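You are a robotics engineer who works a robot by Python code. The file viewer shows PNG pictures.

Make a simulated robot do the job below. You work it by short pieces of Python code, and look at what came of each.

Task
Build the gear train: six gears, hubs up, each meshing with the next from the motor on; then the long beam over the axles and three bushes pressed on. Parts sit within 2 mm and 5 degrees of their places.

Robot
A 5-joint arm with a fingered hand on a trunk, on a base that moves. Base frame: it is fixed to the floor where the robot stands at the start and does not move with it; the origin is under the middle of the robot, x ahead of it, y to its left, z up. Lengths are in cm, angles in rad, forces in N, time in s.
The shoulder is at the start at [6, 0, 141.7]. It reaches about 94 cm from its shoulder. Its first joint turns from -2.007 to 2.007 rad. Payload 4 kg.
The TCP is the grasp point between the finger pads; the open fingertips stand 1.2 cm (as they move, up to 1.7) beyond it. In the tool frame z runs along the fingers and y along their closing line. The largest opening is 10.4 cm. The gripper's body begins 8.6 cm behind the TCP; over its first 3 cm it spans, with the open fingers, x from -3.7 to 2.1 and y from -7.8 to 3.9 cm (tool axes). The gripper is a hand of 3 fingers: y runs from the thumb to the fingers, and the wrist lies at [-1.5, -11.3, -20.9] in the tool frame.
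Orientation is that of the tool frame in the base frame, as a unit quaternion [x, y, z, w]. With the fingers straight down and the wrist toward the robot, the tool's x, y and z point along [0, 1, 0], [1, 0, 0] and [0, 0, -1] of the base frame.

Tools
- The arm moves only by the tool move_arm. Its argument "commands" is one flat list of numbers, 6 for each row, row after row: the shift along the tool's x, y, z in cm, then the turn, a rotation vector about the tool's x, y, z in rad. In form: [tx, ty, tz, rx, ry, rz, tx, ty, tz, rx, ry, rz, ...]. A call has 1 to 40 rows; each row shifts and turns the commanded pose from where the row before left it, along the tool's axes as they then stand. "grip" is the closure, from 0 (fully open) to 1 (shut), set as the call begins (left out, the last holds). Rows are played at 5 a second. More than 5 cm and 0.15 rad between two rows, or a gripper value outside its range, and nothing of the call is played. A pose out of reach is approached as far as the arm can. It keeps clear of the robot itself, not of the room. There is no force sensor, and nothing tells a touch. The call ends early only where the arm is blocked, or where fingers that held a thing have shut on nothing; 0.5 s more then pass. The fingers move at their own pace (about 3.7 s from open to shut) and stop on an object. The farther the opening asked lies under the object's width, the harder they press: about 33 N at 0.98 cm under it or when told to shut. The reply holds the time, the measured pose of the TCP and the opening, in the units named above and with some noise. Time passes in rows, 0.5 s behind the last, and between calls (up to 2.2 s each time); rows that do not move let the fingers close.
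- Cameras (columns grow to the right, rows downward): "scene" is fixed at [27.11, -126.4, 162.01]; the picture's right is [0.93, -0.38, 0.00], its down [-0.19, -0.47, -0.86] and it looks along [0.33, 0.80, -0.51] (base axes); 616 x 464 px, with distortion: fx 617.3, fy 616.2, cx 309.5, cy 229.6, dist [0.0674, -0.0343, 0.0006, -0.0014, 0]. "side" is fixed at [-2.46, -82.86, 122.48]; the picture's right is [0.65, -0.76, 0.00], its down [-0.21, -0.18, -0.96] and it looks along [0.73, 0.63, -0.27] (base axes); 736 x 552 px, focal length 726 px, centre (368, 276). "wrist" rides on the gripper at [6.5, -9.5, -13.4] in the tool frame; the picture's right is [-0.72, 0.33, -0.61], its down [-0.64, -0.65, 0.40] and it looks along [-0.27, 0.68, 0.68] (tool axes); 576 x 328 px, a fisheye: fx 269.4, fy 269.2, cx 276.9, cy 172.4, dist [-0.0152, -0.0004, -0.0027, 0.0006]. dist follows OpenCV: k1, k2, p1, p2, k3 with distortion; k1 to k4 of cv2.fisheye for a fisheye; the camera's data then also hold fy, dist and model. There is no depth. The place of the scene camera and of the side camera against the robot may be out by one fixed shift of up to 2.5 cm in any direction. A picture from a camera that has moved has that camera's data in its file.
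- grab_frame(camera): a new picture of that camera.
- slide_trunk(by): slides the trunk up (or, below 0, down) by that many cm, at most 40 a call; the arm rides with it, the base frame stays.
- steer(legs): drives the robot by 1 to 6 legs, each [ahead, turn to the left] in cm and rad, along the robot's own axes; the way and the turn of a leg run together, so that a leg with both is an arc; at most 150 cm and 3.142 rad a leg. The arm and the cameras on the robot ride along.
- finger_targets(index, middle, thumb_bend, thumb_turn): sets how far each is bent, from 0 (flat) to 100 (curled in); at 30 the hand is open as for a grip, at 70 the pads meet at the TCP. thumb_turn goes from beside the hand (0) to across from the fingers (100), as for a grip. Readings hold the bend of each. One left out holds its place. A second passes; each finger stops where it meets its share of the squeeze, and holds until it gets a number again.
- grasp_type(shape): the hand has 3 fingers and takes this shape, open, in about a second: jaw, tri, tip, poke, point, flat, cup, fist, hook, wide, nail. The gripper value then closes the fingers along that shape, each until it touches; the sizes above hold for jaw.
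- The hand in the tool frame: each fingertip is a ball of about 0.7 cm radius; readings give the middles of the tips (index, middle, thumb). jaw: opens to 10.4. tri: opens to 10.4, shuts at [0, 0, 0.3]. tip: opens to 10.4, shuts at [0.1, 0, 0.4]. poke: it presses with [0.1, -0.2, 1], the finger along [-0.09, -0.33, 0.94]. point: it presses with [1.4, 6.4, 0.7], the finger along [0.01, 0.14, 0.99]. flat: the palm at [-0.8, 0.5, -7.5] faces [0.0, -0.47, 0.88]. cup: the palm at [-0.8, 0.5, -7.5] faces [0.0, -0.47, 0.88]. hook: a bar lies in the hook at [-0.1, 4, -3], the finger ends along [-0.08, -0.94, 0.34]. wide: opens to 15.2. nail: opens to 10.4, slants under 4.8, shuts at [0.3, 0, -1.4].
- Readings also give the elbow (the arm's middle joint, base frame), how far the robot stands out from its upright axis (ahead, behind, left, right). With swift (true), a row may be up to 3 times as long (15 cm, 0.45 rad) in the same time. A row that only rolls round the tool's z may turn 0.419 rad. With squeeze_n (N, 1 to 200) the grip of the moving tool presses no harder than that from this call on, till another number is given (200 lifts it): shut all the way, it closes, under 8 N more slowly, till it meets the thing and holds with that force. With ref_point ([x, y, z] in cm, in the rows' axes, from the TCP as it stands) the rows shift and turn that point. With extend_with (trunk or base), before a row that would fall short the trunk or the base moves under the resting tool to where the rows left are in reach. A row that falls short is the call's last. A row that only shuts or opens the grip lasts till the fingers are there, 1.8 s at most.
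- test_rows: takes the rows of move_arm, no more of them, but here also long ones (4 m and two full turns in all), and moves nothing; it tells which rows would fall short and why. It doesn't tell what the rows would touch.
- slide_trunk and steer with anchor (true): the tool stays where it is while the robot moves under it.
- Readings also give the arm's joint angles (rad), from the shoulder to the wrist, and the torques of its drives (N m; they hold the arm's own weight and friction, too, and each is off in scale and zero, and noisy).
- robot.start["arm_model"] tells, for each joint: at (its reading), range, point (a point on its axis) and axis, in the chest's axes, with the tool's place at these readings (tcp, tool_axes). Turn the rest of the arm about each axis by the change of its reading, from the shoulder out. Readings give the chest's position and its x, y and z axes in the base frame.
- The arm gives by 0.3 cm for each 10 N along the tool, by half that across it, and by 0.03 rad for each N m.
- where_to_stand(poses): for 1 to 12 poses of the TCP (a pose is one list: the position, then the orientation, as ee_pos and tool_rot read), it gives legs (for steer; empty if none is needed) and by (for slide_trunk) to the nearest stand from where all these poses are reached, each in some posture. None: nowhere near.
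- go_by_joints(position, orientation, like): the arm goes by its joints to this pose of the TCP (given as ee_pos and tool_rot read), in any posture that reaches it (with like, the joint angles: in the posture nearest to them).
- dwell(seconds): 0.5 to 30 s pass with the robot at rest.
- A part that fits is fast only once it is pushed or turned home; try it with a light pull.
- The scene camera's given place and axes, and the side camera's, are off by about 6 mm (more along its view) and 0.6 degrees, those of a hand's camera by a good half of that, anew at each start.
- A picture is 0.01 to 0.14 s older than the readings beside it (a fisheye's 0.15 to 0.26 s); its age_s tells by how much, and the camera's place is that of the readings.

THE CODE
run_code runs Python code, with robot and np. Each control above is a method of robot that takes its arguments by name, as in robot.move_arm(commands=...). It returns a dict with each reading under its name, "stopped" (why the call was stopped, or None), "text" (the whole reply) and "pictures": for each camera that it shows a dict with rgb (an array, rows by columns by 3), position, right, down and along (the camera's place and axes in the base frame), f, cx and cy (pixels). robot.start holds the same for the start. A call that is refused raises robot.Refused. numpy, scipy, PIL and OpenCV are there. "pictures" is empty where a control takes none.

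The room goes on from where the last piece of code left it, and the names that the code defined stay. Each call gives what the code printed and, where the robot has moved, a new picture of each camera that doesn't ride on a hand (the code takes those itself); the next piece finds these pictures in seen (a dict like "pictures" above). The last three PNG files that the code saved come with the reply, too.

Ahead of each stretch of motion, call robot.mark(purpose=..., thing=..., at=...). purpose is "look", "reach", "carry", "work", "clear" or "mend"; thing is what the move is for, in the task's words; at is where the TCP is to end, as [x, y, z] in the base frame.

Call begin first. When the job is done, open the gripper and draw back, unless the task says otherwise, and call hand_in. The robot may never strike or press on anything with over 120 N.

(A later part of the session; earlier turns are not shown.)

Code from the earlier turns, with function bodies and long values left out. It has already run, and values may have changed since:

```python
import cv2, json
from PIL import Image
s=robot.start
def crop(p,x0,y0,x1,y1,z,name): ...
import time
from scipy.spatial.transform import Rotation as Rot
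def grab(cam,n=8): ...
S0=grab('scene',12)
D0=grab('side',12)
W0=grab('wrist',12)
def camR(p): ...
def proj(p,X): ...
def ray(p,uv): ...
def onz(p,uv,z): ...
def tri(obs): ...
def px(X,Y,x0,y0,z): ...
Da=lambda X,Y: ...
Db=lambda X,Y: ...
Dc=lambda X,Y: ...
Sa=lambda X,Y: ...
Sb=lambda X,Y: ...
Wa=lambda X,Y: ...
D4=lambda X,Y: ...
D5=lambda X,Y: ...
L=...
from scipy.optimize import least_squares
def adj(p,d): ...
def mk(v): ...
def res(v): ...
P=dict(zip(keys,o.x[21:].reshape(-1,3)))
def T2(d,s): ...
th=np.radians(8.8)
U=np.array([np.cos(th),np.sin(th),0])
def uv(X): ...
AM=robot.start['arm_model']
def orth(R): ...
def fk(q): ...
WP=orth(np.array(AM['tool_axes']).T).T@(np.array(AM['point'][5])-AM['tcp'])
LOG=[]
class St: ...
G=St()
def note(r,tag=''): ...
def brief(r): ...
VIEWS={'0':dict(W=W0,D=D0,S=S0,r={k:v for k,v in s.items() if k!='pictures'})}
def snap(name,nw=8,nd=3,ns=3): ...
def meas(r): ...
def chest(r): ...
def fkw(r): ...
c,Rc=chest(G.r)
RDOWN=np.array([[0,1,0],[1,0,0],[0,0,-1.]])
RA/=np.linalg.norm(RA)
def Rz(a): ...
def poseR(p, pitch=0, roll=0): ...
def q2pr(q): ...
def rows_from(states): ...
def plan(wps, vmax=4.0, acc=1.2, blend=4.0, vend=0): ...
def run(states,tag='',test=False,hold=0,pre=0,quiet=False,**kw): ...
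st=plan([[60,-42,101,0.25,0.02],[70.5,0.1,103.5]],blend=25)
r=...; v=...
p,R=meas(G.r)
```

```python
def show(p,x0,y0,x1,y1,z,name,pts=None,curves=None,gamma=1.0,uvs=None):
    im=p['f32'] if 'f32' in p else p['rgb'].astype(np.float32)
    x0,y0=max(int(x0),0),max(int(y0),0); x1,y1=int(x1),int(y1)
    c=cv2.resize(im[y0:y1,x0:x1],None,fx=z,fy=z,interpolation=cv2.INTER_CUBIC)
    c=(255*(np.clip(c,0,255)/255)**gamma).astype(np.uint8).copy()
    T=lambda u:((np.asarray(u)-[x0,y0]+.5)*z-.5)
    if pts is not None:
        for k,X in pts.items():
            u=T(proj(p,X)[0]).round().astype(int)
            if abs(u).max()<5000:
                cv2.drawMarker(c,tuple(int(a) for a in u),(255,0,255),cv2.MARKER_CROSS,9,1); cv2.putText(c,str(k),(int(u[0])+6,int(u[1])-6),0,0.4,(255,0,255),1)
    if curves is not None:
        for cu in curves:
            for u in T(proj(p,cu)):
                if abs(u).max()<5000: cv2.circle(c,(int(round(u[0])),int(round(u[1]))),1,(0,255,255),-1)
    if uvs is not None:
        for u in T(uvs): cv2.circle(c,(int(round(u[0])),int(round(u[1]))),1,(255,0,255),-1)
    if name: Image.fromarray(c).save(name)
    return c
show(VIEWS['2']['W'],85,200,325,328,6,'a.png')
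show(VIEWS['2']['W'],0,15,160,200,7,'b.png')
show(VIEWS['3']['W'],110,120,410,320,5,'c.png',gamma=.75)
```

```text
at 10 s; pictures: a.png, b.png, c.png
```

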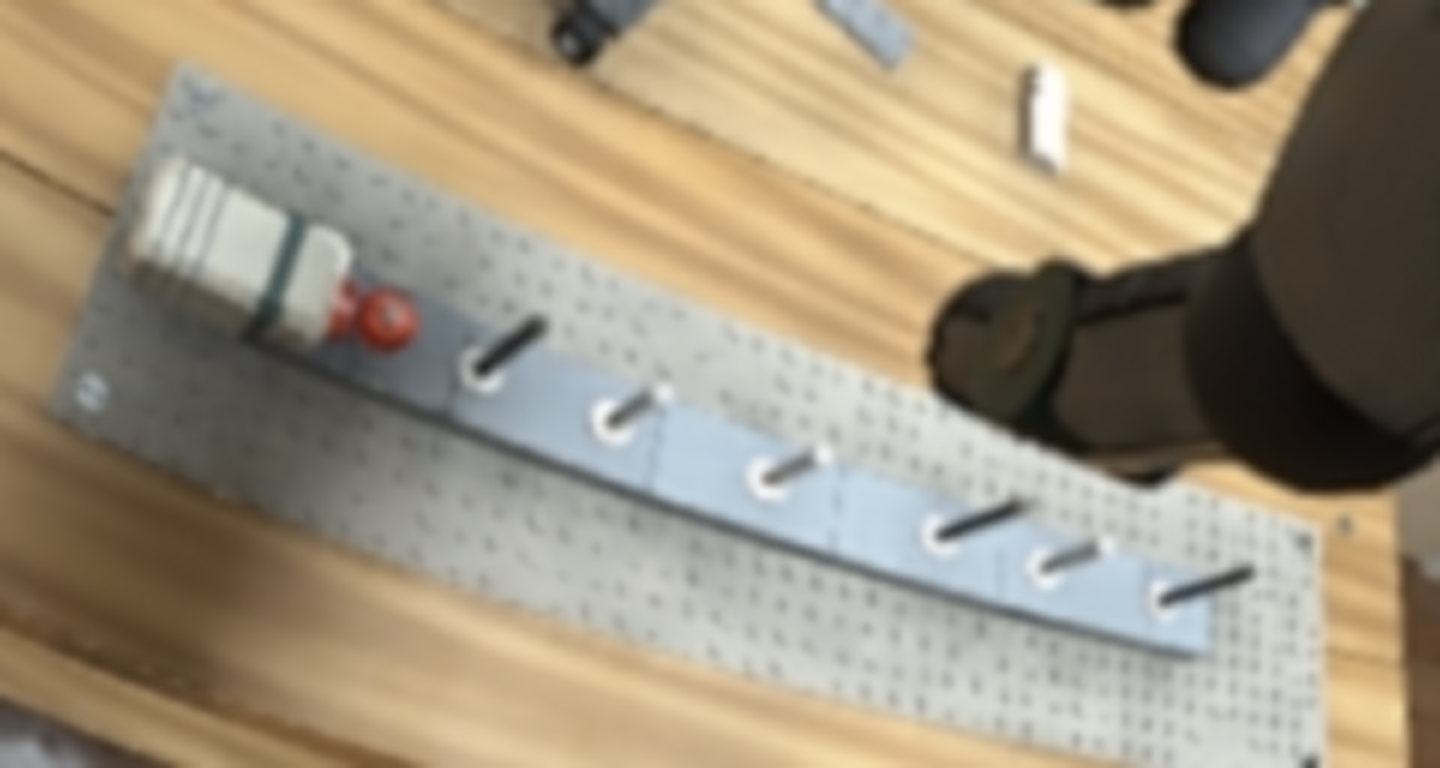

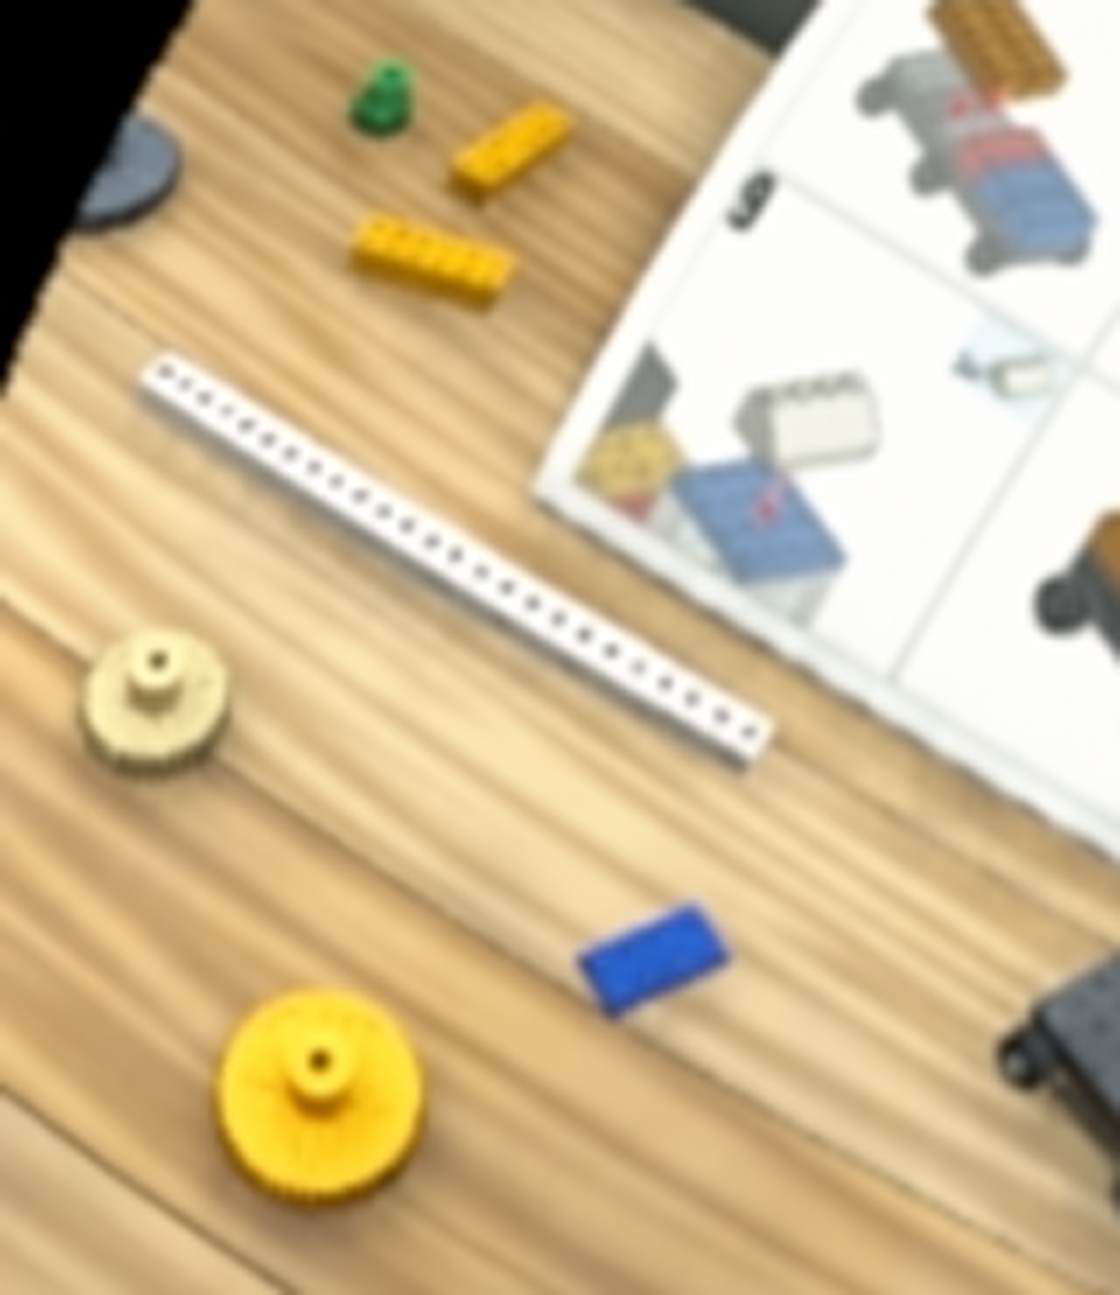

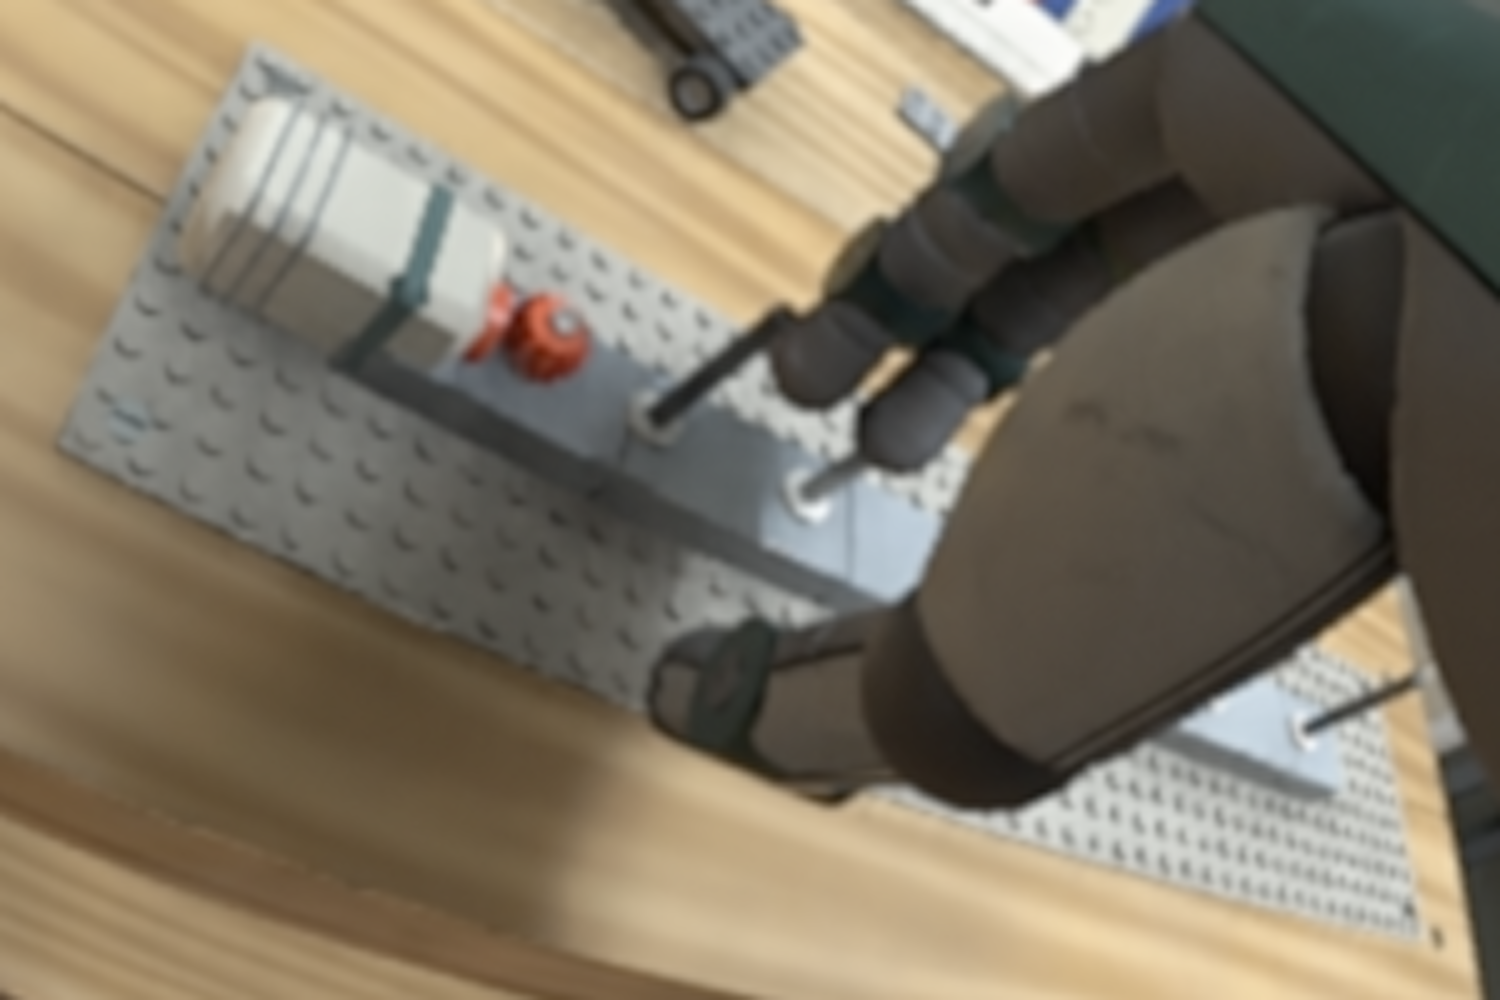

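```python
for k,v in VIEWS.items():
    print(k,v['W']['position'])
    for f in (meas,fkw):
        p,R=f(v['r']); print('   ',p.round(2),(R.T@(v['W']['position']-p)).round(2),Rot.from_matrix(camR(v['W'])@R).as_rotvec().round(4))
OBS={}   # (cam,view) -> {landmark: uv}
for k,o in L.items():
    if k in('be1','be2'): continue
    for n,u in o.items(): OBS.setdefault((n,'0'),{})[k]=u
a=lambda X,Y:px(X,Y,85,200,6); b=lambda X,Y:px(X,Y,0,15,7); c=lambda X,Y:px(X,Y,110,120,5)
OBS[('W','2')]=dict(b1=a(481,369),b2=a(614,419),b3=a(770,477),b4=a(941,535),b5=a(1046,567),b6=a(1163,600),t1=a(539,323),t2=a(661,394),t3=a(821,456),t4=a(1018,507),t5=a(1104,546),t6=a(1250,572),pin=a(392,315),c1=a(46,410),c2=a(184,59),c4=a(1321,524))
OBS[('W','2')].update(yel=b(319,1060),tan=b(158,660),grn=b(393,72),h0=b(166,372),h24=b(749,733),sg1=b(532,493))
OBS[('W','3')]=dict(b1=c(655,416),b2=c(808,492),b6=c(1306,730),t1=c(782,318),pin=c(566,320),c1=c(57,445),c2=c(259,41),c3=c(1421,938))
TIPOBS=[('W','3',0,px(585,420,200,140,8)),('W','3',1,px(722,525,200,140,8)),('D','3',0,px(712,428,320,320,9)),('D','3',1,px(797,466,320,320,9)),('D','3',2,px(480,612,320,320,9)),('D','0',2,px(160,975,0,220,7))]
show(VIEWS['3']['W'],10,0,170,100,9,'a.png')
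show(VIEWS['1']['D'],330,410,530,490,7,'b.png',gamma=.7)
```

```text
0 [ 22.21  -0.39 103.16]
    [ 30.92 -13.74  95.65] [  6.7   -9.53 -13.22] [ 0.6807 -0.8394 -2.3433]
    [ 31.04 -13.74  95.71] [  6.62  -9.58 -13.27] [ 0.6779 -0.8342 -2.3448]
1 [ 39.   -41.02 103.11]
    [ 34.74 -56.46  95.48] [  6.6   -9.56 -13.41] [ 0.6805 -0.8362 -2.3452]
    [ 34.81 -56.44  95.56] [  6.5   -9.56 -13.37] [ 0.6774 -0.8343 -2.3465]
2 [ 51.18 -22.68 113.33]
    [ 62.12 -30.45 101.82] [  6.64  -9.44 -13.39] [ 0.6834 -0.838  -2.3449]
    [ 62.16 -30.43 101.84] [  6.58  -9.44 -13.42] [ 0.6793 -0.8355 -2.3466]
3 [ 51.13 -22.52  96.32]
    [ 62.06 -30.33  84.74] [  6.68  -9.38 -13.49] [ 0.68   -0.833  -2.3449]
    [ 62.04 -30.29  84.75] [  6.62  -9.37 -13.48] [ 0.6788 -0.8347 -2.3455]
at 10 s; pictures: a.png, b.png
```

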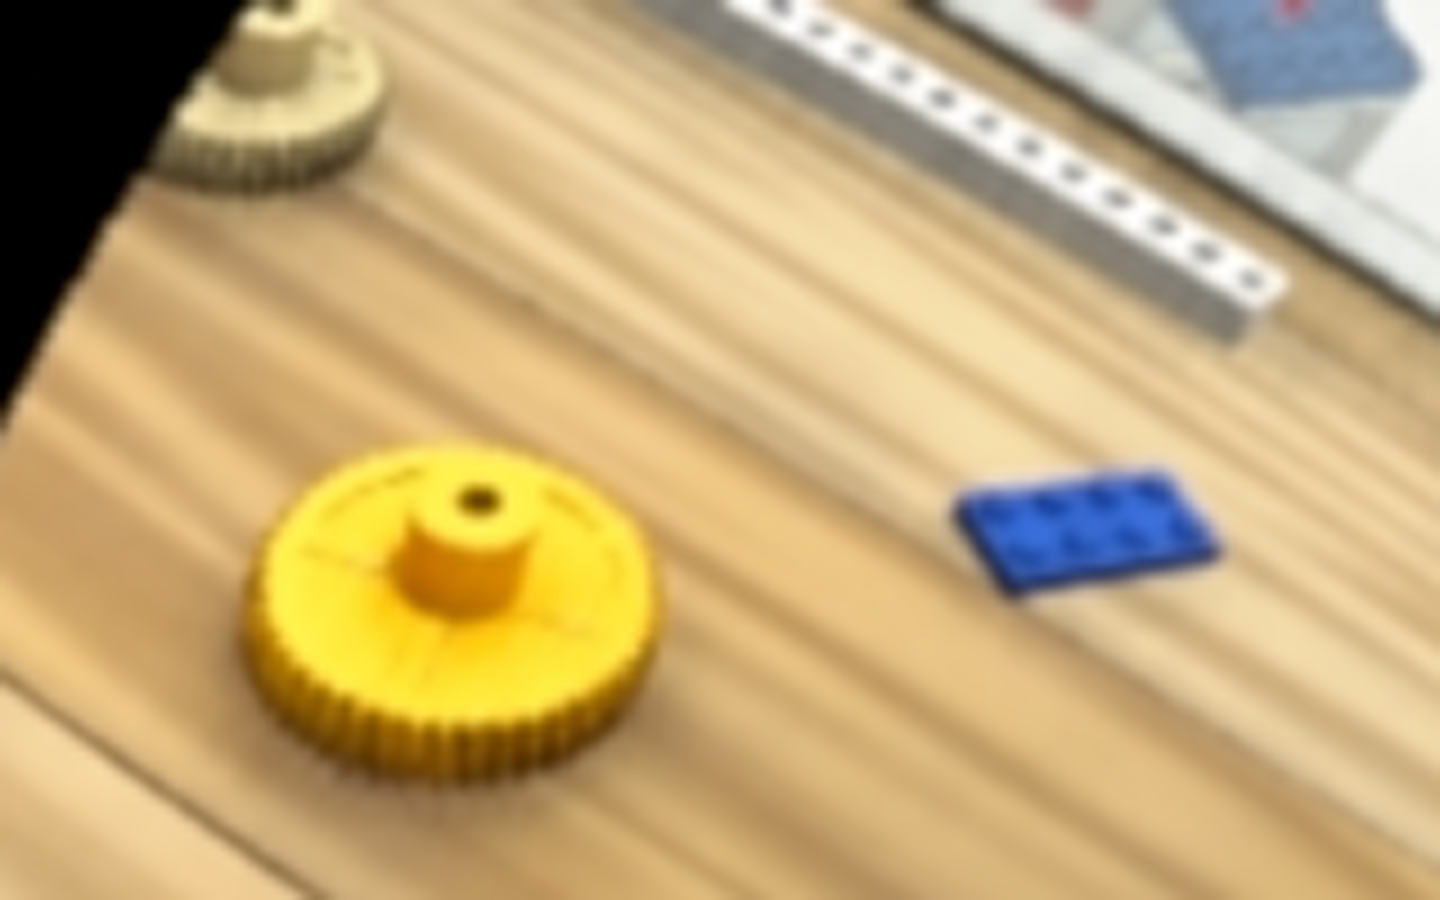

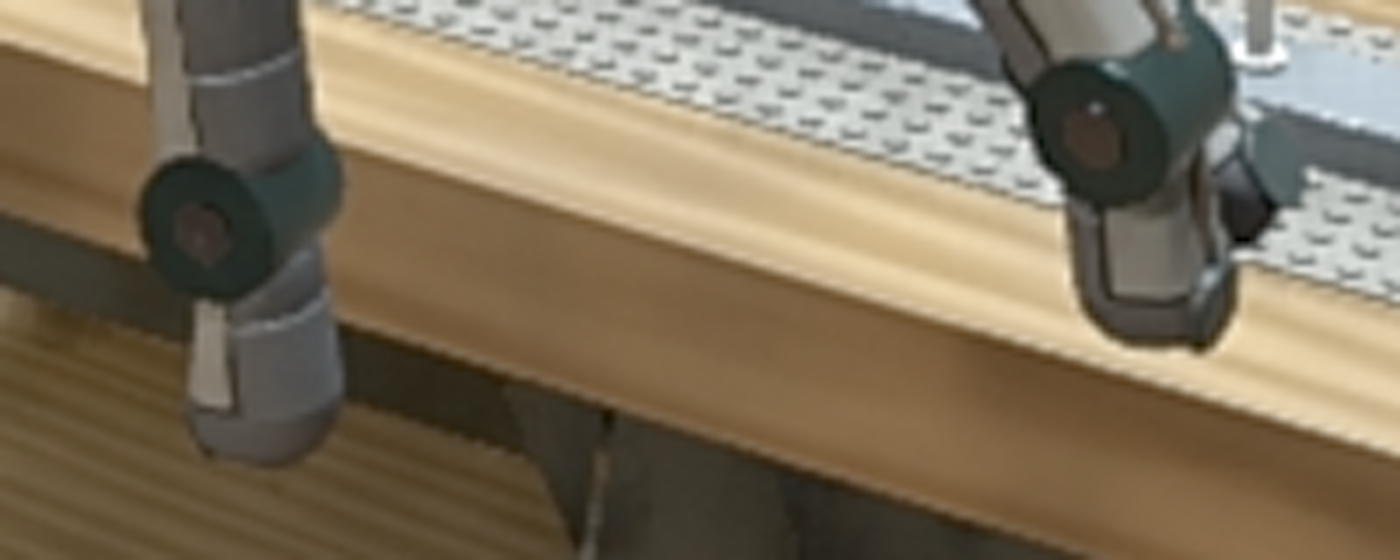

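```python
a=lambda X,Y:px(X,Y,10,0,9)
OBS[('W','3')].update(yel=a(479,499),tan=a(279,6),h24=a(1251,280),h13=a(779,5))
TIPOBS+=[('D','1',2,px(264,390,330,410,7)),('D','1',1,px(1155,272,330,410,7))]
CM0=np.array([6.55,-9.49,-13.39]); CR0=Rot.from_rotvec([0.6790,-0.8350,-2.3455]).as_matrix()  # rows: cam axes in tool frame
def avgR(Rs,w): return Rot.from_matrix(np.array(Rs)).mean(weights=w).as_matrix()
def toolpose(v):
    p1,R1=meas(v['r']); p2,R2=fkw(v['r']); R3=camR(v['W']).T@CR0
    R=avgR([R1,R2,R3],[1,3,2]); p3=v['W']['position']-R@CM0
    return (p1*1.2+p2*.9+p3*.9)/3,R
def wcam(v,p,R,m):
    q=dict(v['W']); q['position']=p+R@(CM0+m[:3]); q['right'],q['down'],q['along']=CR0@Rot.from_rotvec(m[3:6]).as_matrix().T@R.T; return q
AXS=np.array([0,3.2,7.2,12.0,15.2,19.2])
class Par:
    def __init__(s): s.v={}; s.prior={}
    def add(s,k,val,sig=None,mean=None):
        if k not in s.v: s.v[k]=np.array(val,float).ravel()
        if sig is not None: s.prior[k]=(np.array(val if mean is None else mean,float).ravel(),np.array(sig,float))
    def solve(s,fn,keys=None,**kw):
        keys=keys or list(s.v); idx=np.cumsum([0]+[len(s.v[k]) for k in keys])
        def f(x):
            for i,k in enumerate(keys): s.v[k]=x[idx[i]:idx[i+1]]
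            return np.concatenate([fn()]+[(s.v[k]-s.prior[k][0])/s.prior[k][1] for k in keys if k in s.prior])
        o=least_squares(f,np.concatenate([s.v[k] for k in keys]),x_scale='jac',**kw); f(o.x.copy())
        try: sd=np.sqrt(np.diag(np.linalg.inv(o.jac.T@o.jac)))
        except Exception: sd=np.full(len(o.x),np.nan)
        s.sd={k:sd[idx[i]:idx[i+1]] for i,k in enumerate(keys)}; return o
B=Par()
B.add('D',np.zeros(6),[.5]*3+[.008]*3); B.add('S',np.zeros(6),[.5]*3+[.008]*3); B.add('sh',np.zeros(3),[1.3]*3); B.add('m',np.zeros(6),[.25]*3+[.005]*3)
B.add('board',[65.66,-29.5,81.55,th]); B.add('hts',[3.3,2.4,1.0]); B.add('gz',[81.65]); B.add('rz',[81.05]); B.add('beam',[78.4,-1.4,80.85,0.18]); B.add('pz',[80.15])
def bdir(a): return np.array([np.sin(a),-np.cos(a),0])
def LM(k):
    b=B.v['board']
    if k=='pin': return b[:3]-2.4*bdir(b[3])+[0,0,B.v['hts'][2]]
    if k[0] in 'bt' and k[1:].isdigit():
        i=int(k[1:])-1; return b[:3]+AXS[i]*bdir(b[3])+[0,0,(0 if k[0]=='b' else B.v['hts'][0 if i in(0,3,5) else 1])]
    if k[0]=='h' and k[1:].isdigit(): e=B.v['beam']; return e[:3]+(int(k[1:])-12)*.8*bdir(e[3])
    if k in GEARS: return np.r_[B.v[k],B.v['gz']]
    if k in('r1','r2','r3'): return np.r_[B.v[k],B.v['rz']]
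    if k in('c1','c2','c3','c4'): return np.r_[B.v[k],B.v['pz']]
    return B.v[k]
GEARS=dict(tan=36,blu=28,gry=52,yel=44,grn=20,blk=60)
P['c2']=P['c1']+8.6*U
for k in list(GEARS)+['r1','r2','r3','c1','c2','c3','c4']: B.add(k,P[k][:2])
for k in ['sg1','tc1']: B.add(k,P[k])
TP={}
def vpose(n):
    if n not in TP: TP[n]=toolpose(VIEWS[n])
    p,R=TP[n]; d=B.v.get('v'+n,np.zeros(6)); return p+d[:3],Rot.from_rotvec(d[3:]).as_matrix()@R
def cam(c,n):
    if c=='W': return wcam(VIEWS[n],*vpose(n),B.v['m'])
    return adj(VIEWS[n][c],B.v[c]+np.r_[B.v['sh'],0,0,0])
def ba_res(pr=False):
    out=[]
    for (c,n),o in OBS.items():
        e=proj(cam(c,n),np.array([LM(k) for k in o]))-np.array(list(o.values())); out.append(e.ravel()/0.35)
        if pr: print(c,n,'rms %.2f'%np.sqrt((e**2).mean()),{k:x.round(1).tolist() for k,x in zip(o,e) if abs(x).max()>0.5})
    for c,n,i,u in TIPOBS:
        p,R=vpose(n); e=proj(cam(c,n),p+R@VIEWS[n]['r']['fingertips'][i])[0]-u; out.append(e/0.9)
        if pr: print('tip',c,n,i,e.round(1))
    return np.concatenate(out)
def ba():
    for n in set([n for c,n in OBS]+[t[1] for t in TIPOBS]): B.add('v'+n,np.zeros(6),[.045]*3+[.001]*3)
    o=B.solve(ba_res,loss='soft_l1',f_scale=2); print('cost',o.cost); ba_res(True)
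    for k in B.v: print(k,B.v[k].round(4).tolist(),B.sd[k].round(3).tolist())
np.set_printoptions(suppress=True,linewidth=160)
ba()
```

```text
cost 54.95469107671872
D 0 rms 0.17 {'t6': [0.1, 0.5], 'sg1': [-0.2, -0.6]}
S 0 rms 0.17 {'sg1': [0.1, 0.5]}
W 0 rms 0.34 {'b2': [-0.6, 0.1], 'b3': [-0.8, 0.0], 't6': [1.0, -0.4], 'grn': [0.0, -0.7]}
W 2 rms 0.24 {'t4': [0.6, -0.4], 'pin': [0.2, -0.5]}
W 3 rms 0.18 {}
tip W 3 0 [-0.2  0.4]
tip W 3 1 [-0.7  0.8]
tip D 3 0 [-0.4 -0.9]
tip D 3 1 [ 1.1 -0.7]
tip D 3 2 [-0.3 -1. ]
tip D 0 2 [-0.1  0.4]
tip D 1 2 [1.3 1.2]
tip D 1 1 [-0.7 -1.1]
D [0.1615, -0.2811, -0.2502, 0.004, 0.0022, 0.0036] [0.374, 0.366, 0.395, 0.001, 0.002, 0.002]
S [-0.1592, 0.299, 0.0816, 0.0182, 0.0017, -0.0082] [0.383, 0.368, 0.397, 0.002, 0.003, 0.002]
sh [0.0149, 0.1078, -1.2026] [0.396, 0.374, 0.412]
m [0.0005, -0.1168, -0.2132, 0.0054, -0.0008, 0.0001] [0.051, 0.064, 0.067, 0.002, 0.001, 0.002]
board [65.3222, -29.3668, 81.4842, 0.1486] [0.062, 0.055, 0.063, 0.002]
hts [3.2689, 2.4154, 1.001] [0.024, 0.026, 0.034]
gz [81.7269] [0.078]
rz [81.1251] [0.079]
beam [78.1238, -1.1899, 80.8029, 0.1743] [0.125, 0.094, 0.117, 0.006]
pz [80.1141] [0.065]
tan [70.1569, 0.1903] [0.088, 0.086]
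blu [98.1717, -50.4475] [0.196, 0.12]
gry [79.7897, 17.4365] [0.144, 0.13]
yel [66.2032, -9.4704] [0.075, 0.07]
grn [88.9988, 14.4201] [0.144, 0.134]
blk [58.6117, 13.4725] [0.124, 0.154]
r1 [63.6922, 1.9487] [0.1, 0.088]
r2 [67.7068, 8.7152] [0.115, 0.103]
r3 [69.4876, 15.922] [0.129, 0.12]
c1 [59.7582, -21.716] [0.067, 0.058]
c2 [68.4491, -20.483] [0.08, 0.065]
c3 [65.0014, -56.4902] [0.09, 0.07]
c4 [73.6304, -55.1879] [0.102, 0.078]
sg1 [81.6393, -1.4939, 80.4816] [0.12, 0.105, 0.107]
tc1 [48.2202, 28.1352, 79.9542] [0.187, 0.383, 0.167]
v0 [-0.0009, -0.0008, 0.0113, 0.0007, -0.0002, -0.0002] [0.041, 0.04, 0.04, 0.001, 0.001, 0.001]
v1 [-0.0106, 0.0036, -0.003, 0.0003, 0.0, 0.0] [0.044, 0.043, 0.042, 0.001, 0.001, 0.001]
v3 [-0.0187, 0.0056, 0.0538, 0.0003, -0.0002, 0.0001] [0.036, 0.034, 0.04, 0.001, 0.001, 0.001]
v2 [0.0316, -0.0085, -0.0658, -0.001, 0.0002, 0.0003] [0.037, 0.034, 0.042, 0.001, 0.001, 0.001]
at 10 s; pictures: none, as the robot has not moved
```

```python
KEY='fingertips at the last pose, as now bent (base frame)'
for i in range(3): print(robot.test_rows(commands=[0,0,0,0,0,0])[KEY])
p,R=vpose('3'); print([(p+R@t).round(2).tolist() for t in G.r['fingertips']])
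print([ (chest(l[1])[0]+chest(l[1])[1]@[6,0,0]).round(2) for l in LOG])
```

```text
[[64.7, -30.0, 84.8], [64.6, -31.7, 84.8], [59.5, -30.1, 83.9]]
[[64.7, -30.0, 84.8], [64.6, -31.7, 84.8], [59.5, -30.1, 83.9]]
[[64.7, -30.0, 84.8], [64.6, -31.7, 84.8], [59.5, -30.1, 83.9]]
[[64.62, -29.93, 84.94], [64.6, -31.69, 84.83], [59.4, -30.11, 84.01]]
[array([ 28.85, -28.49, 141.71]), array([ 28.73, -28.51, 141.8 ]), array([ 28.67, -28.43, 124.67])]
at 10 s; pictures: scene, side
```

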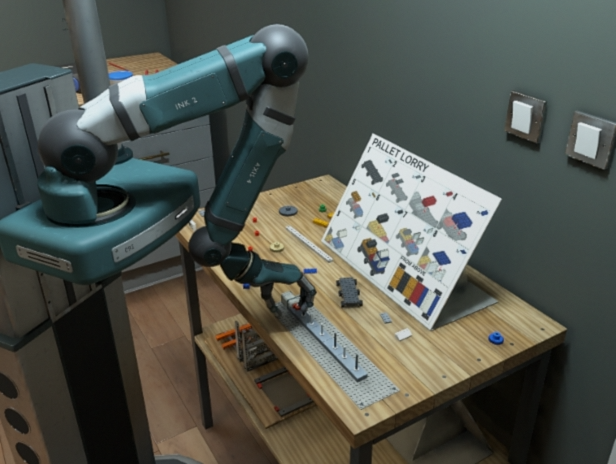

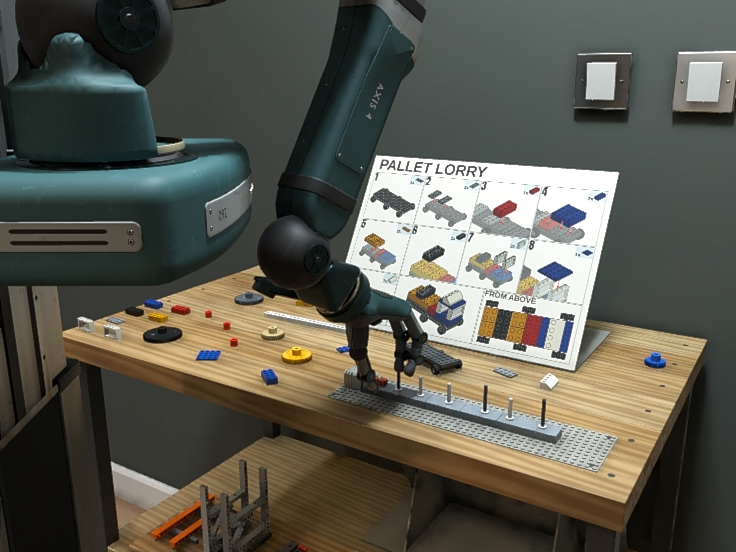

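```python
G.sh=np.array([28.75,-28.48])
def sync(verbose=True):
    # where test_rows says that rows would end gives the commanded pose
    tips=np.array(G.r['fingertips']); A=[];Bq=[]
    for d in ([0,0,0],[150.03,0.02,0.04],[-150.01,0.05,0.02],[0.02,150.04,0.07],[0.07,-150.02,0.01],[0.04,0.06,-150.03]):
        A+=list(tips+d); Bq+=robot.test_rows(commands=[float(x) for x in d]+[0,0,0])[KEY]
    A=np.array(A);Bq=np.array(Bq); R=orth((Bq-Bq.mean(0)).T@(A-A.mean(0))); p=Bq.mean(0)-R@A.mean(0)
    o=least_squares(lambda x:Rot.from_matrix(poseR(p,*x).T@R).as_rotvec(),[0,0.])
    if verbose: print('sync',p.round(3),'change',(p-G.p).round(3),Rot.from_matrix(G.R.T@R).as_rotvec().round(4),'pr',o.x.round(4),'infeasible',o.fun.round(4),'rms',np.std(A@R.T+p-Bq).round(3))
    G.p,G.R,G.pr=p,R,o.x
def run(states,tag='',test=False,hold=0,pre=0,quiet=False,**kw):
    rows=rows_from(states)
    rows=np.vstack([np.zeros((pre,6)),rows,np.zeros((hold,6))])
    cmd=[float(x) for x in rows.ravel()]
    tx=robot.test_rows(commands=cmd)['text']
    if test: print(len(rows),tx); return
    if not tx.startswith('every row is in reach'): raise RuntimeError('not played: '+tx)
    r=note(robot.move_arm(commands=cmd,**kw),tag)
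    G.p=np.array(states[-1][:3]); G.pr=np.array(states[-1][3:5]); G.R=poseR(G.p,*G.pr)
    LOG[-1][1]['cmd']=(G.p.copy(),G.R.copy())
    if not quiet: brief(r)
    m,Rm=meas(r); f,Rf=fkw(r)
    print('  cmd',G.p.round(2),'meas-cmd',(m-G.p).round(2),Rot.from_matrix(G.R.T@Rm).as_rotvec().round(4),'fk-cmd',(f-G.p).round(2),Rot.from_matrix(G.R.T@Rf).as_rotvec().round(4))
    known=('t:','ee_pos','tool_rot','finger_gap','shape','bend','fingertips','joint angles','joint torques','elbow','trunk travel','robot x','stands out','chest')
    extra=[l for l in r['text'].split('\n') if not l.startswith(known)]
    if extra: print('  EXTRA',extra)
    if r['stopped'] or 'out of reach' in r['text'] or np.linalg.norm(m-G.p)>1.2: raise RuntimeError('ended early: '+str(r['stopped']))
    return r
sync()
print(vpose('3')[0], Rot.from_matrix(G.R.T@vpose('3')[1]).as_rotvec())
HOFF=np.array([-0.2,-0.1,0])   # hub middle in the tool frame
def tcp_for(xy,z,off=HOFF,pr=(0,0)):
    p=np.r_[xy[:2],z]
    for i in range(4): p=np.r_[xy[:2]-(poseR(p,*pr)@off)[:2],z]
    return p
tgt=tcp_for(LM('tan'),85.0)
st=plan([np.r_[G.p+[-0.1,0,4.5],0.10,0],np.r_[tgt[:2],88.5],tgt],blend=3)
print(st.round(2)); run(st,test=True)
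```

```text
Traceback (most recent call last):
  File "code15", line 30, in <module>
    sync()
    ~~~~^^
  File "code15", line 7, in sync
    A+=list(tips+d); Bq+=robot.test_rows(commands=[float(x) for x in d]+[0,0,0])[KEY]
                         ~~~~~~~~~~~~~~~^^^^^^^^^^^^^^^^^^^^^^^^^^^^^^^^^^^^^^^^
Refused: 150.03 is not a number from -150 to 150
at 10 s; pictures: scene, side
```

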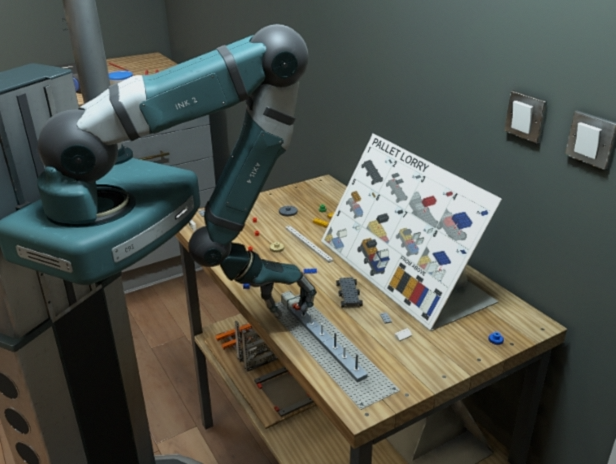

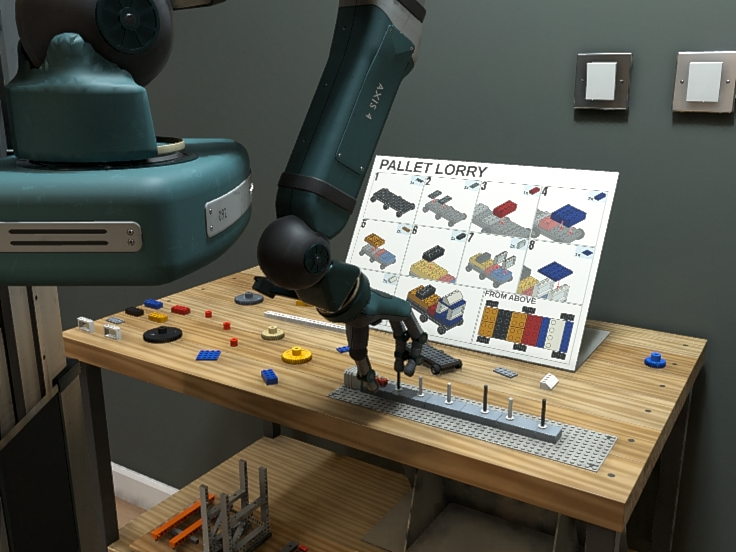

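```python
def sync(verbose=True):
    tips=np.array(G.r['fingertips']); A=[];Bq=[]
    for d in ([0,0,0],[60.03,0.02,0.04],[-60.01,0.05,0.02],[0.02,60.04,0.07],[0.07,-60.02,0.01],[0.04,0.06,-60.03]):
        A+=list(tips+d); Bq+=robot.test_rows(commands=[float(x) for x in d]+[0,0,0])[KEY]
    A=np.array(A);Bq=np.array(Bq); R=orth((Bq-Bq.mean(0)).T@(A-A.mean(0))); p=Bq.mean(0)-R@A.mean(0)
    o=least_squares(lambda x:Rot.from_matrix(poseR(p,*x).T@R).as_rotvec(),[0,0.])
    if verbose: print('sync',p.round(3),'change',(p-G.p).round(3),Rot.from_matrix(G.R.T@R).as_rotvec().round(4),'pr',o.x.round(4),'infeasible',o.fun.round(4),'rms',np.std(A@R.T+p-Bq).round(3))
    G.p,G.R,G.pr=p,R,o.x
t0=time.time(); sync(); print(time.time()-t0)
print(vpose('3')[0], Rot.from_matrix(G.R.T@vpose('3')[1]).as_rotvec())
HOFF=np.array([-0.2,-0.1,0])   # hub middle in the tool frame
def tcp_for(xy,z,off=HOFF,pr=(0,0)):
    p=np.r_[xy[:2],z]
    for i in range(4): p=np.r_[xy[:2]-(poseR(p,*pr)@off)[:2],z]
    return p
tgt=tcp_for(LM('tan'),85.0)
st=plan([np.r_[G.p+[-0.1,0,4.5],0.10,0],np.r_[tgt[:2],88.5],tgt],blend=3)
print(st.round(2)); run(st,test=True)
```

```text
sync [ 62.126 -30.286  84.724] change [ -8.374 -30.386  -1.776] [-0.1795 -0.0549  0.6786] pr [0.184  0.0112] infeasible [-0.     -0.0003  0.0002] rms 0.044
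3.223443031311035
[ 62.06408296 -30.2788363   84.83074018] [-0.00204817  0.00111989  0.00185676]
[[ 62.11 -30.29  85.41   0.17   0.01]
 [ 62.07 -30.27  87.26   0.14   0.  ]
 [ 62.55 -28.32  89.11   0.09   0.  ]
 [ 63.52 -24.61  89.09   0.08   0.  ]
 [ 64.5  -20.9   89.     0.07   0.  ]
 [ 65.48 -17.19  88.91   0.06   0.  ]
 [ 66.46 -13.48  88.83   0.05   0.  ]
 [ 67.44  -9.76  88.74   0.03   0.  ]
 [ 68.42  -6.05  88.65   0.02   0.  ]
 [ 69.4   -2.34  88.56   0.01   0.  ]
 [ 70.09   0.24  87.5    0.     0.  ]
 [ 70.13   0.41  85.69   0.     0.  ]
 [ 70.13   0.41  85.     0.     0.  ]]
13 would fall short: row 1, 2, 3, 4, 5, 6, 8, 10 (row 1: the arm would meet the robot's body; short by 0.7 cm and 0.017 rad; another posture of the arm reaches the last pose; with extend_with the robot looks for a place from which the rows are in reach)
fingertips at the last pose, as now bent (base frame): [[71.9, 2.3, 84.6], [72.9, 0.9, 84.6], [67.9, -1.1, 84.7]]
at 10 s; pictures: scene, side
```

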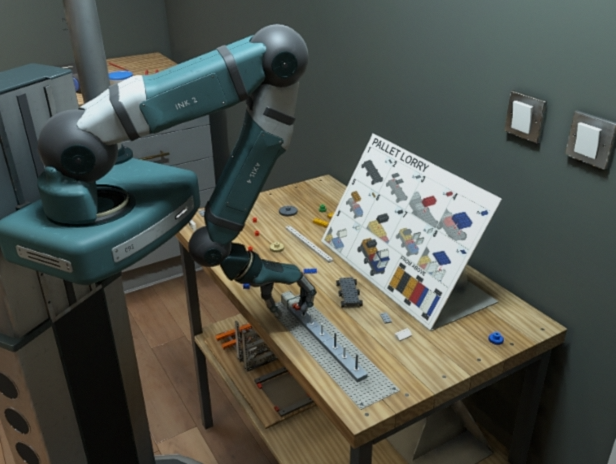

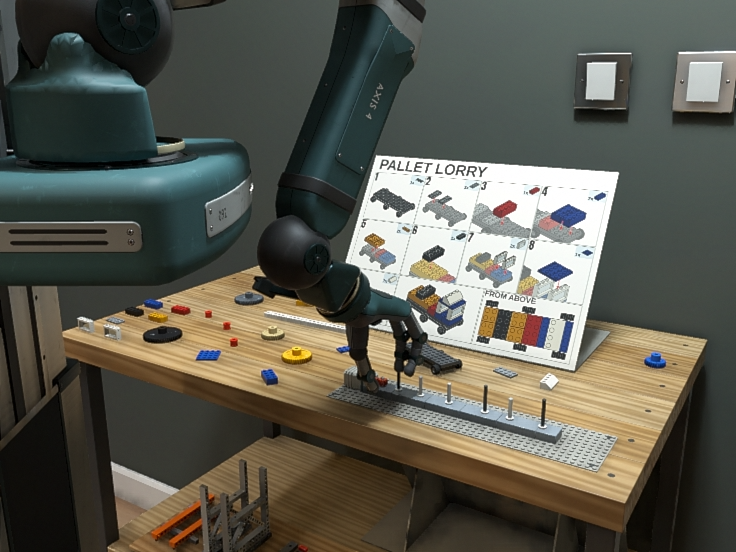

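```python
def tst(states):
    return robot.test_rows(commands=[float(x) for x in rows_from([np.r_[w,np.zeros(5-len(w))] for w in states]).ravel()])['text'].split('\n')[0][:150]
for dp,pi in [((0,0,0.7),0.184),((0,0,0.7),0.14),((0,0,1),0.1),((0,0,2),0.05),((0,0,3),0.0),((0,-0.5,1),0.14),((1,0,1),0.14)]:
    print(dp,pi,tst([np.r_[G.p+dp,pi,0.005]]))
def pol(a,rr,z): return np.r_[G.sh+rr*np.array([np.cos(np.radians(a)),np.sin(np.radians(a))]),z]
for a in (-27,-15,-2,8,18,28,38,48,55):
  for z in (83,88):
    print(a,z,tst([pol(-3,55,86),pol(a,55,z)]+[pol(a,rr,z) for rr in range(52,30,-2)]))
```

```text
(0, 0, 0.7) 0.184 would fall short: row 1 (row 1: the arm would meet the robot's body; short by 0.7 cm and 0.0 rad; the last pose is in reach with the trunk moved by 5.
(0, 0, 0.7) 0.14 would fall short: row 1 (row 1: the arm would meet the robot's body; short by 0.7 cm and 0.052 rad; the last pose is in reach with the trunk moved by 
(0, 0, 1) 0.1 every row is in reach
(0, 0, 2) 0.05 every row is in reach
(0, 0, 3) 0.0 would fall short: row 1 (row 1: the arm would meet the robot's body; short by 3.0 cm and 0.175 rad; another posture of the arm reaches the last pose; 
(0, -0.5, 1) 0.14 every row is in reach
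(1, 0, 1) 0.14 every row is in reach
-27 83 every row is in reach
-27 88 would fall short: row 13 (row 13: joint 3 at its end (1 is at the shoulder); short by 1.3 cm and 0.0 rad; the last pose is in reach with the trunk mov
-15 83 every row is in reach
-15 88 would fall short: row 13 (row 13: joint 3 at its end (1 is at the shoulder); short by 1.5 cm and 0.0 rad; the last pose is in reach with the trunk mov
-2 83 every row is in reach
-2 88 would fall short: row 13 (row 13: joint 3 at its end (1 is at the shoulder); short by 1.7 cm and 0.0 rad; the last pose is in reach with the trunk mov
8 83 would fall short: row 12, 13 (row 12: the arm would meet the robot's body; short by 1.8 cm and 0.0 rad; the last pose is in reach with the trunk moved
8 88 would fall short: row 11, 12, 13 (row 11: the arm would meet the robot's body; short by 0.6 cm and 0.0 rad; the last pose is in reach with the trunk m
18 83 would fall short: row 11, 12, 13 (row 11: the arm would meet the robot's body; short by 1.9 cm and 0.0 rad; the last pose is in reach with the trunk m
18 88 would fall short: row 10, 11, 12, 13 (row 10: the arm would meet the robot's body; short by 0.4 cm and 0.0 rad; the last pose is in reach with the tru
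28 83 would fall short: row 12, 13 (row 12: the arm would meet the robot's body; short by 2.2 cm and 0.0 rad; the last pose is in reach with the trunk moved
28 88 would fall short: row 11, 12, 13 (row 11: the arm would meet the robot's body; short by 0.8 cm and 0.0 rad; the last pose is in reach with the trunk m
38 83 would fall short: row 12, 13 (row 12: the arm would meet the robot's body; short by 1.5 cm and 0.0 rad; the last pose is in reach with the trunk moved
38 88 would fall short: row 12, 13 (row 12: the arm would meet the robot's body; short by 2.2 cm and 0.0 rad; the last pose is in reach with the trunk moved
48 83 would fall short: row 12, 13 (row 12: the arm would meet the robot's body; short by 1.4 cm and 0.0 rad; the last pose is in reach with the trunk moved
48 88 would fall short: row 12, 13 (row 12: the arm would meet the robot's body; short by 2.0 cm and 0.0 rad; the last pose is in reach with the trunk moved
55 83 would fall short: row 12, 13 (row 12: the arm would meet the robot's body; short by 2.0 cm and 0.0 rad; the last pose is in reach with the trunk moved
55 88 would fall short: row 11, 12, 13 (row 11: the arm would meet the robot's body; short by 0.5 cm and 0.0 rad; the last pose is in reach with the trunk m
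at 10 s; pictures: scene, side
```

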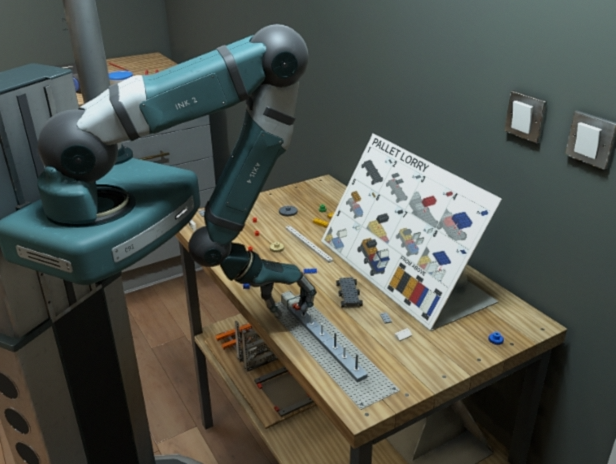

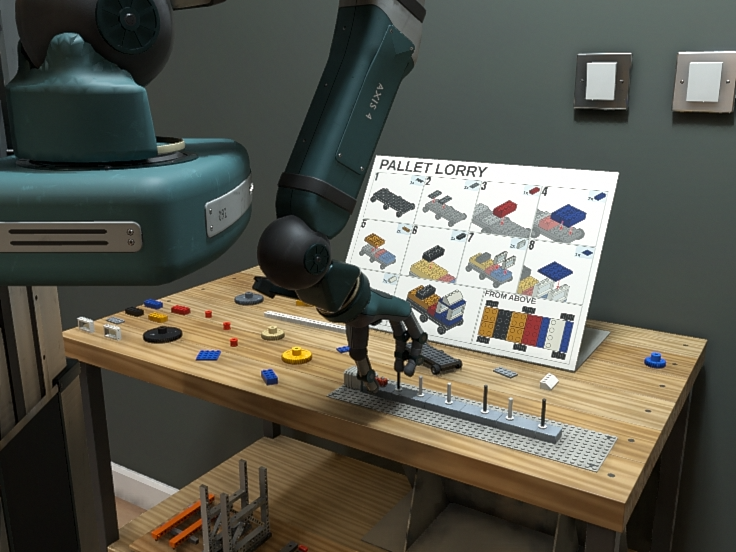

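```python
robot.mark(purpose='reach',thing='tan gear (first gear)',at=[70.1,0.4,82.0])
p0=G.p.copy()
st=np.array([np.r_[p0+[0,0,1],0.1,0.005],np.r_[p0+[0.8,0,2.8],0.05,0],np.r_[p0+[3.4,0.8,3.7],0.02,0],[68.0,-26.6,88.5,0,0],[69.4,-22.8,88.5,0,0],[70,-18.8,88.4,0,0],[70.1,-14.8,88.2,0,0],[70.1,-10.8,88,0,0],[70.1,-6.9,87.7,0,0],[70.1,-3.3,87.2,0,0],[70.1,-0.8,86.3,0,0],[70.13,0.2,85.4,0,0],np.r_[tgt,0,0]])
r=run(st,'tan_hover')
v=snap('4'); sync()
def circ(c,r,n=60,R=np.eye(3)):
    a=np.linspace(0,2*np.pi,n,endpoint=False); return np.asarray(c)+np.stack([r*np.cos(a),r*np.sin(a),0*a],1)@R.T
Z=np.array([0,0,1.])
def gearcurves(top,N,R=np.eye(3)):
    z=R[:,2]; return [circ(top,0.7,20,R),circ(top-z*1.0,N*.05+.1,50,R),circ(top-z*1.8,N*.05+.1,50,R)]
w=cam('W','4')
show(w,0,0,576,328,2,'w.png',pts={k:LM(k) for k in ['tan','yel','r1','r2','r3','h0','h24','gry','grn']})
show(w,170,170,330,300,8,'a.png',curves=gearcurves(LM('tan'),36))
show(cam('D','4'),220,260,340,360,10,'b.png',curves=gearcurves(LM('tan'),36))
```

```text
t 13.2 stopped None pos [70.15, 0.31, 84.92] rot [0.475, 0.88, 0.001, 0.002] gap 3.63 
  tips [[0.58, 2.57, 0.42], [-1.12, 2.63, 0.48], [-0.13, -2.77, 0.31]] bend [56.0, 55.0, 57.0, 100.0] 
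  q [-1.435, 0.984, 0.0, 2.018, 0.0, -0.51, -0.005] tq [-0.53, -25.59, 2.54, -2.92, -0.04, -0.57, -0.07] chest [24.78, -23.85, 124.66] base [25.02, -24.13, -0.859]
  cmd [70.13  0.41 85.  ] meas-cmd [ 0.02 -0.1  -0.08] [-0.0037 -0.0026 -0.0013] fk-cmd [-0.02 -0.07 -0.15] [-0.0035 -0.003  -0.0015]
  EXTRA ["joints allow a turn about the tool's z of: [0.0, 0.0]"]
sync [70.108  0.453 85.005] change [-0.024  0.041  0.005] [ 0.0002  0.0001 -0.0003] pr [-0.0002  0.0006] infeasible [-0.     -0.0002  0.0001] rms 0.043
at 13 s; pictures: scene, side, w.png, a.png, b.png
```

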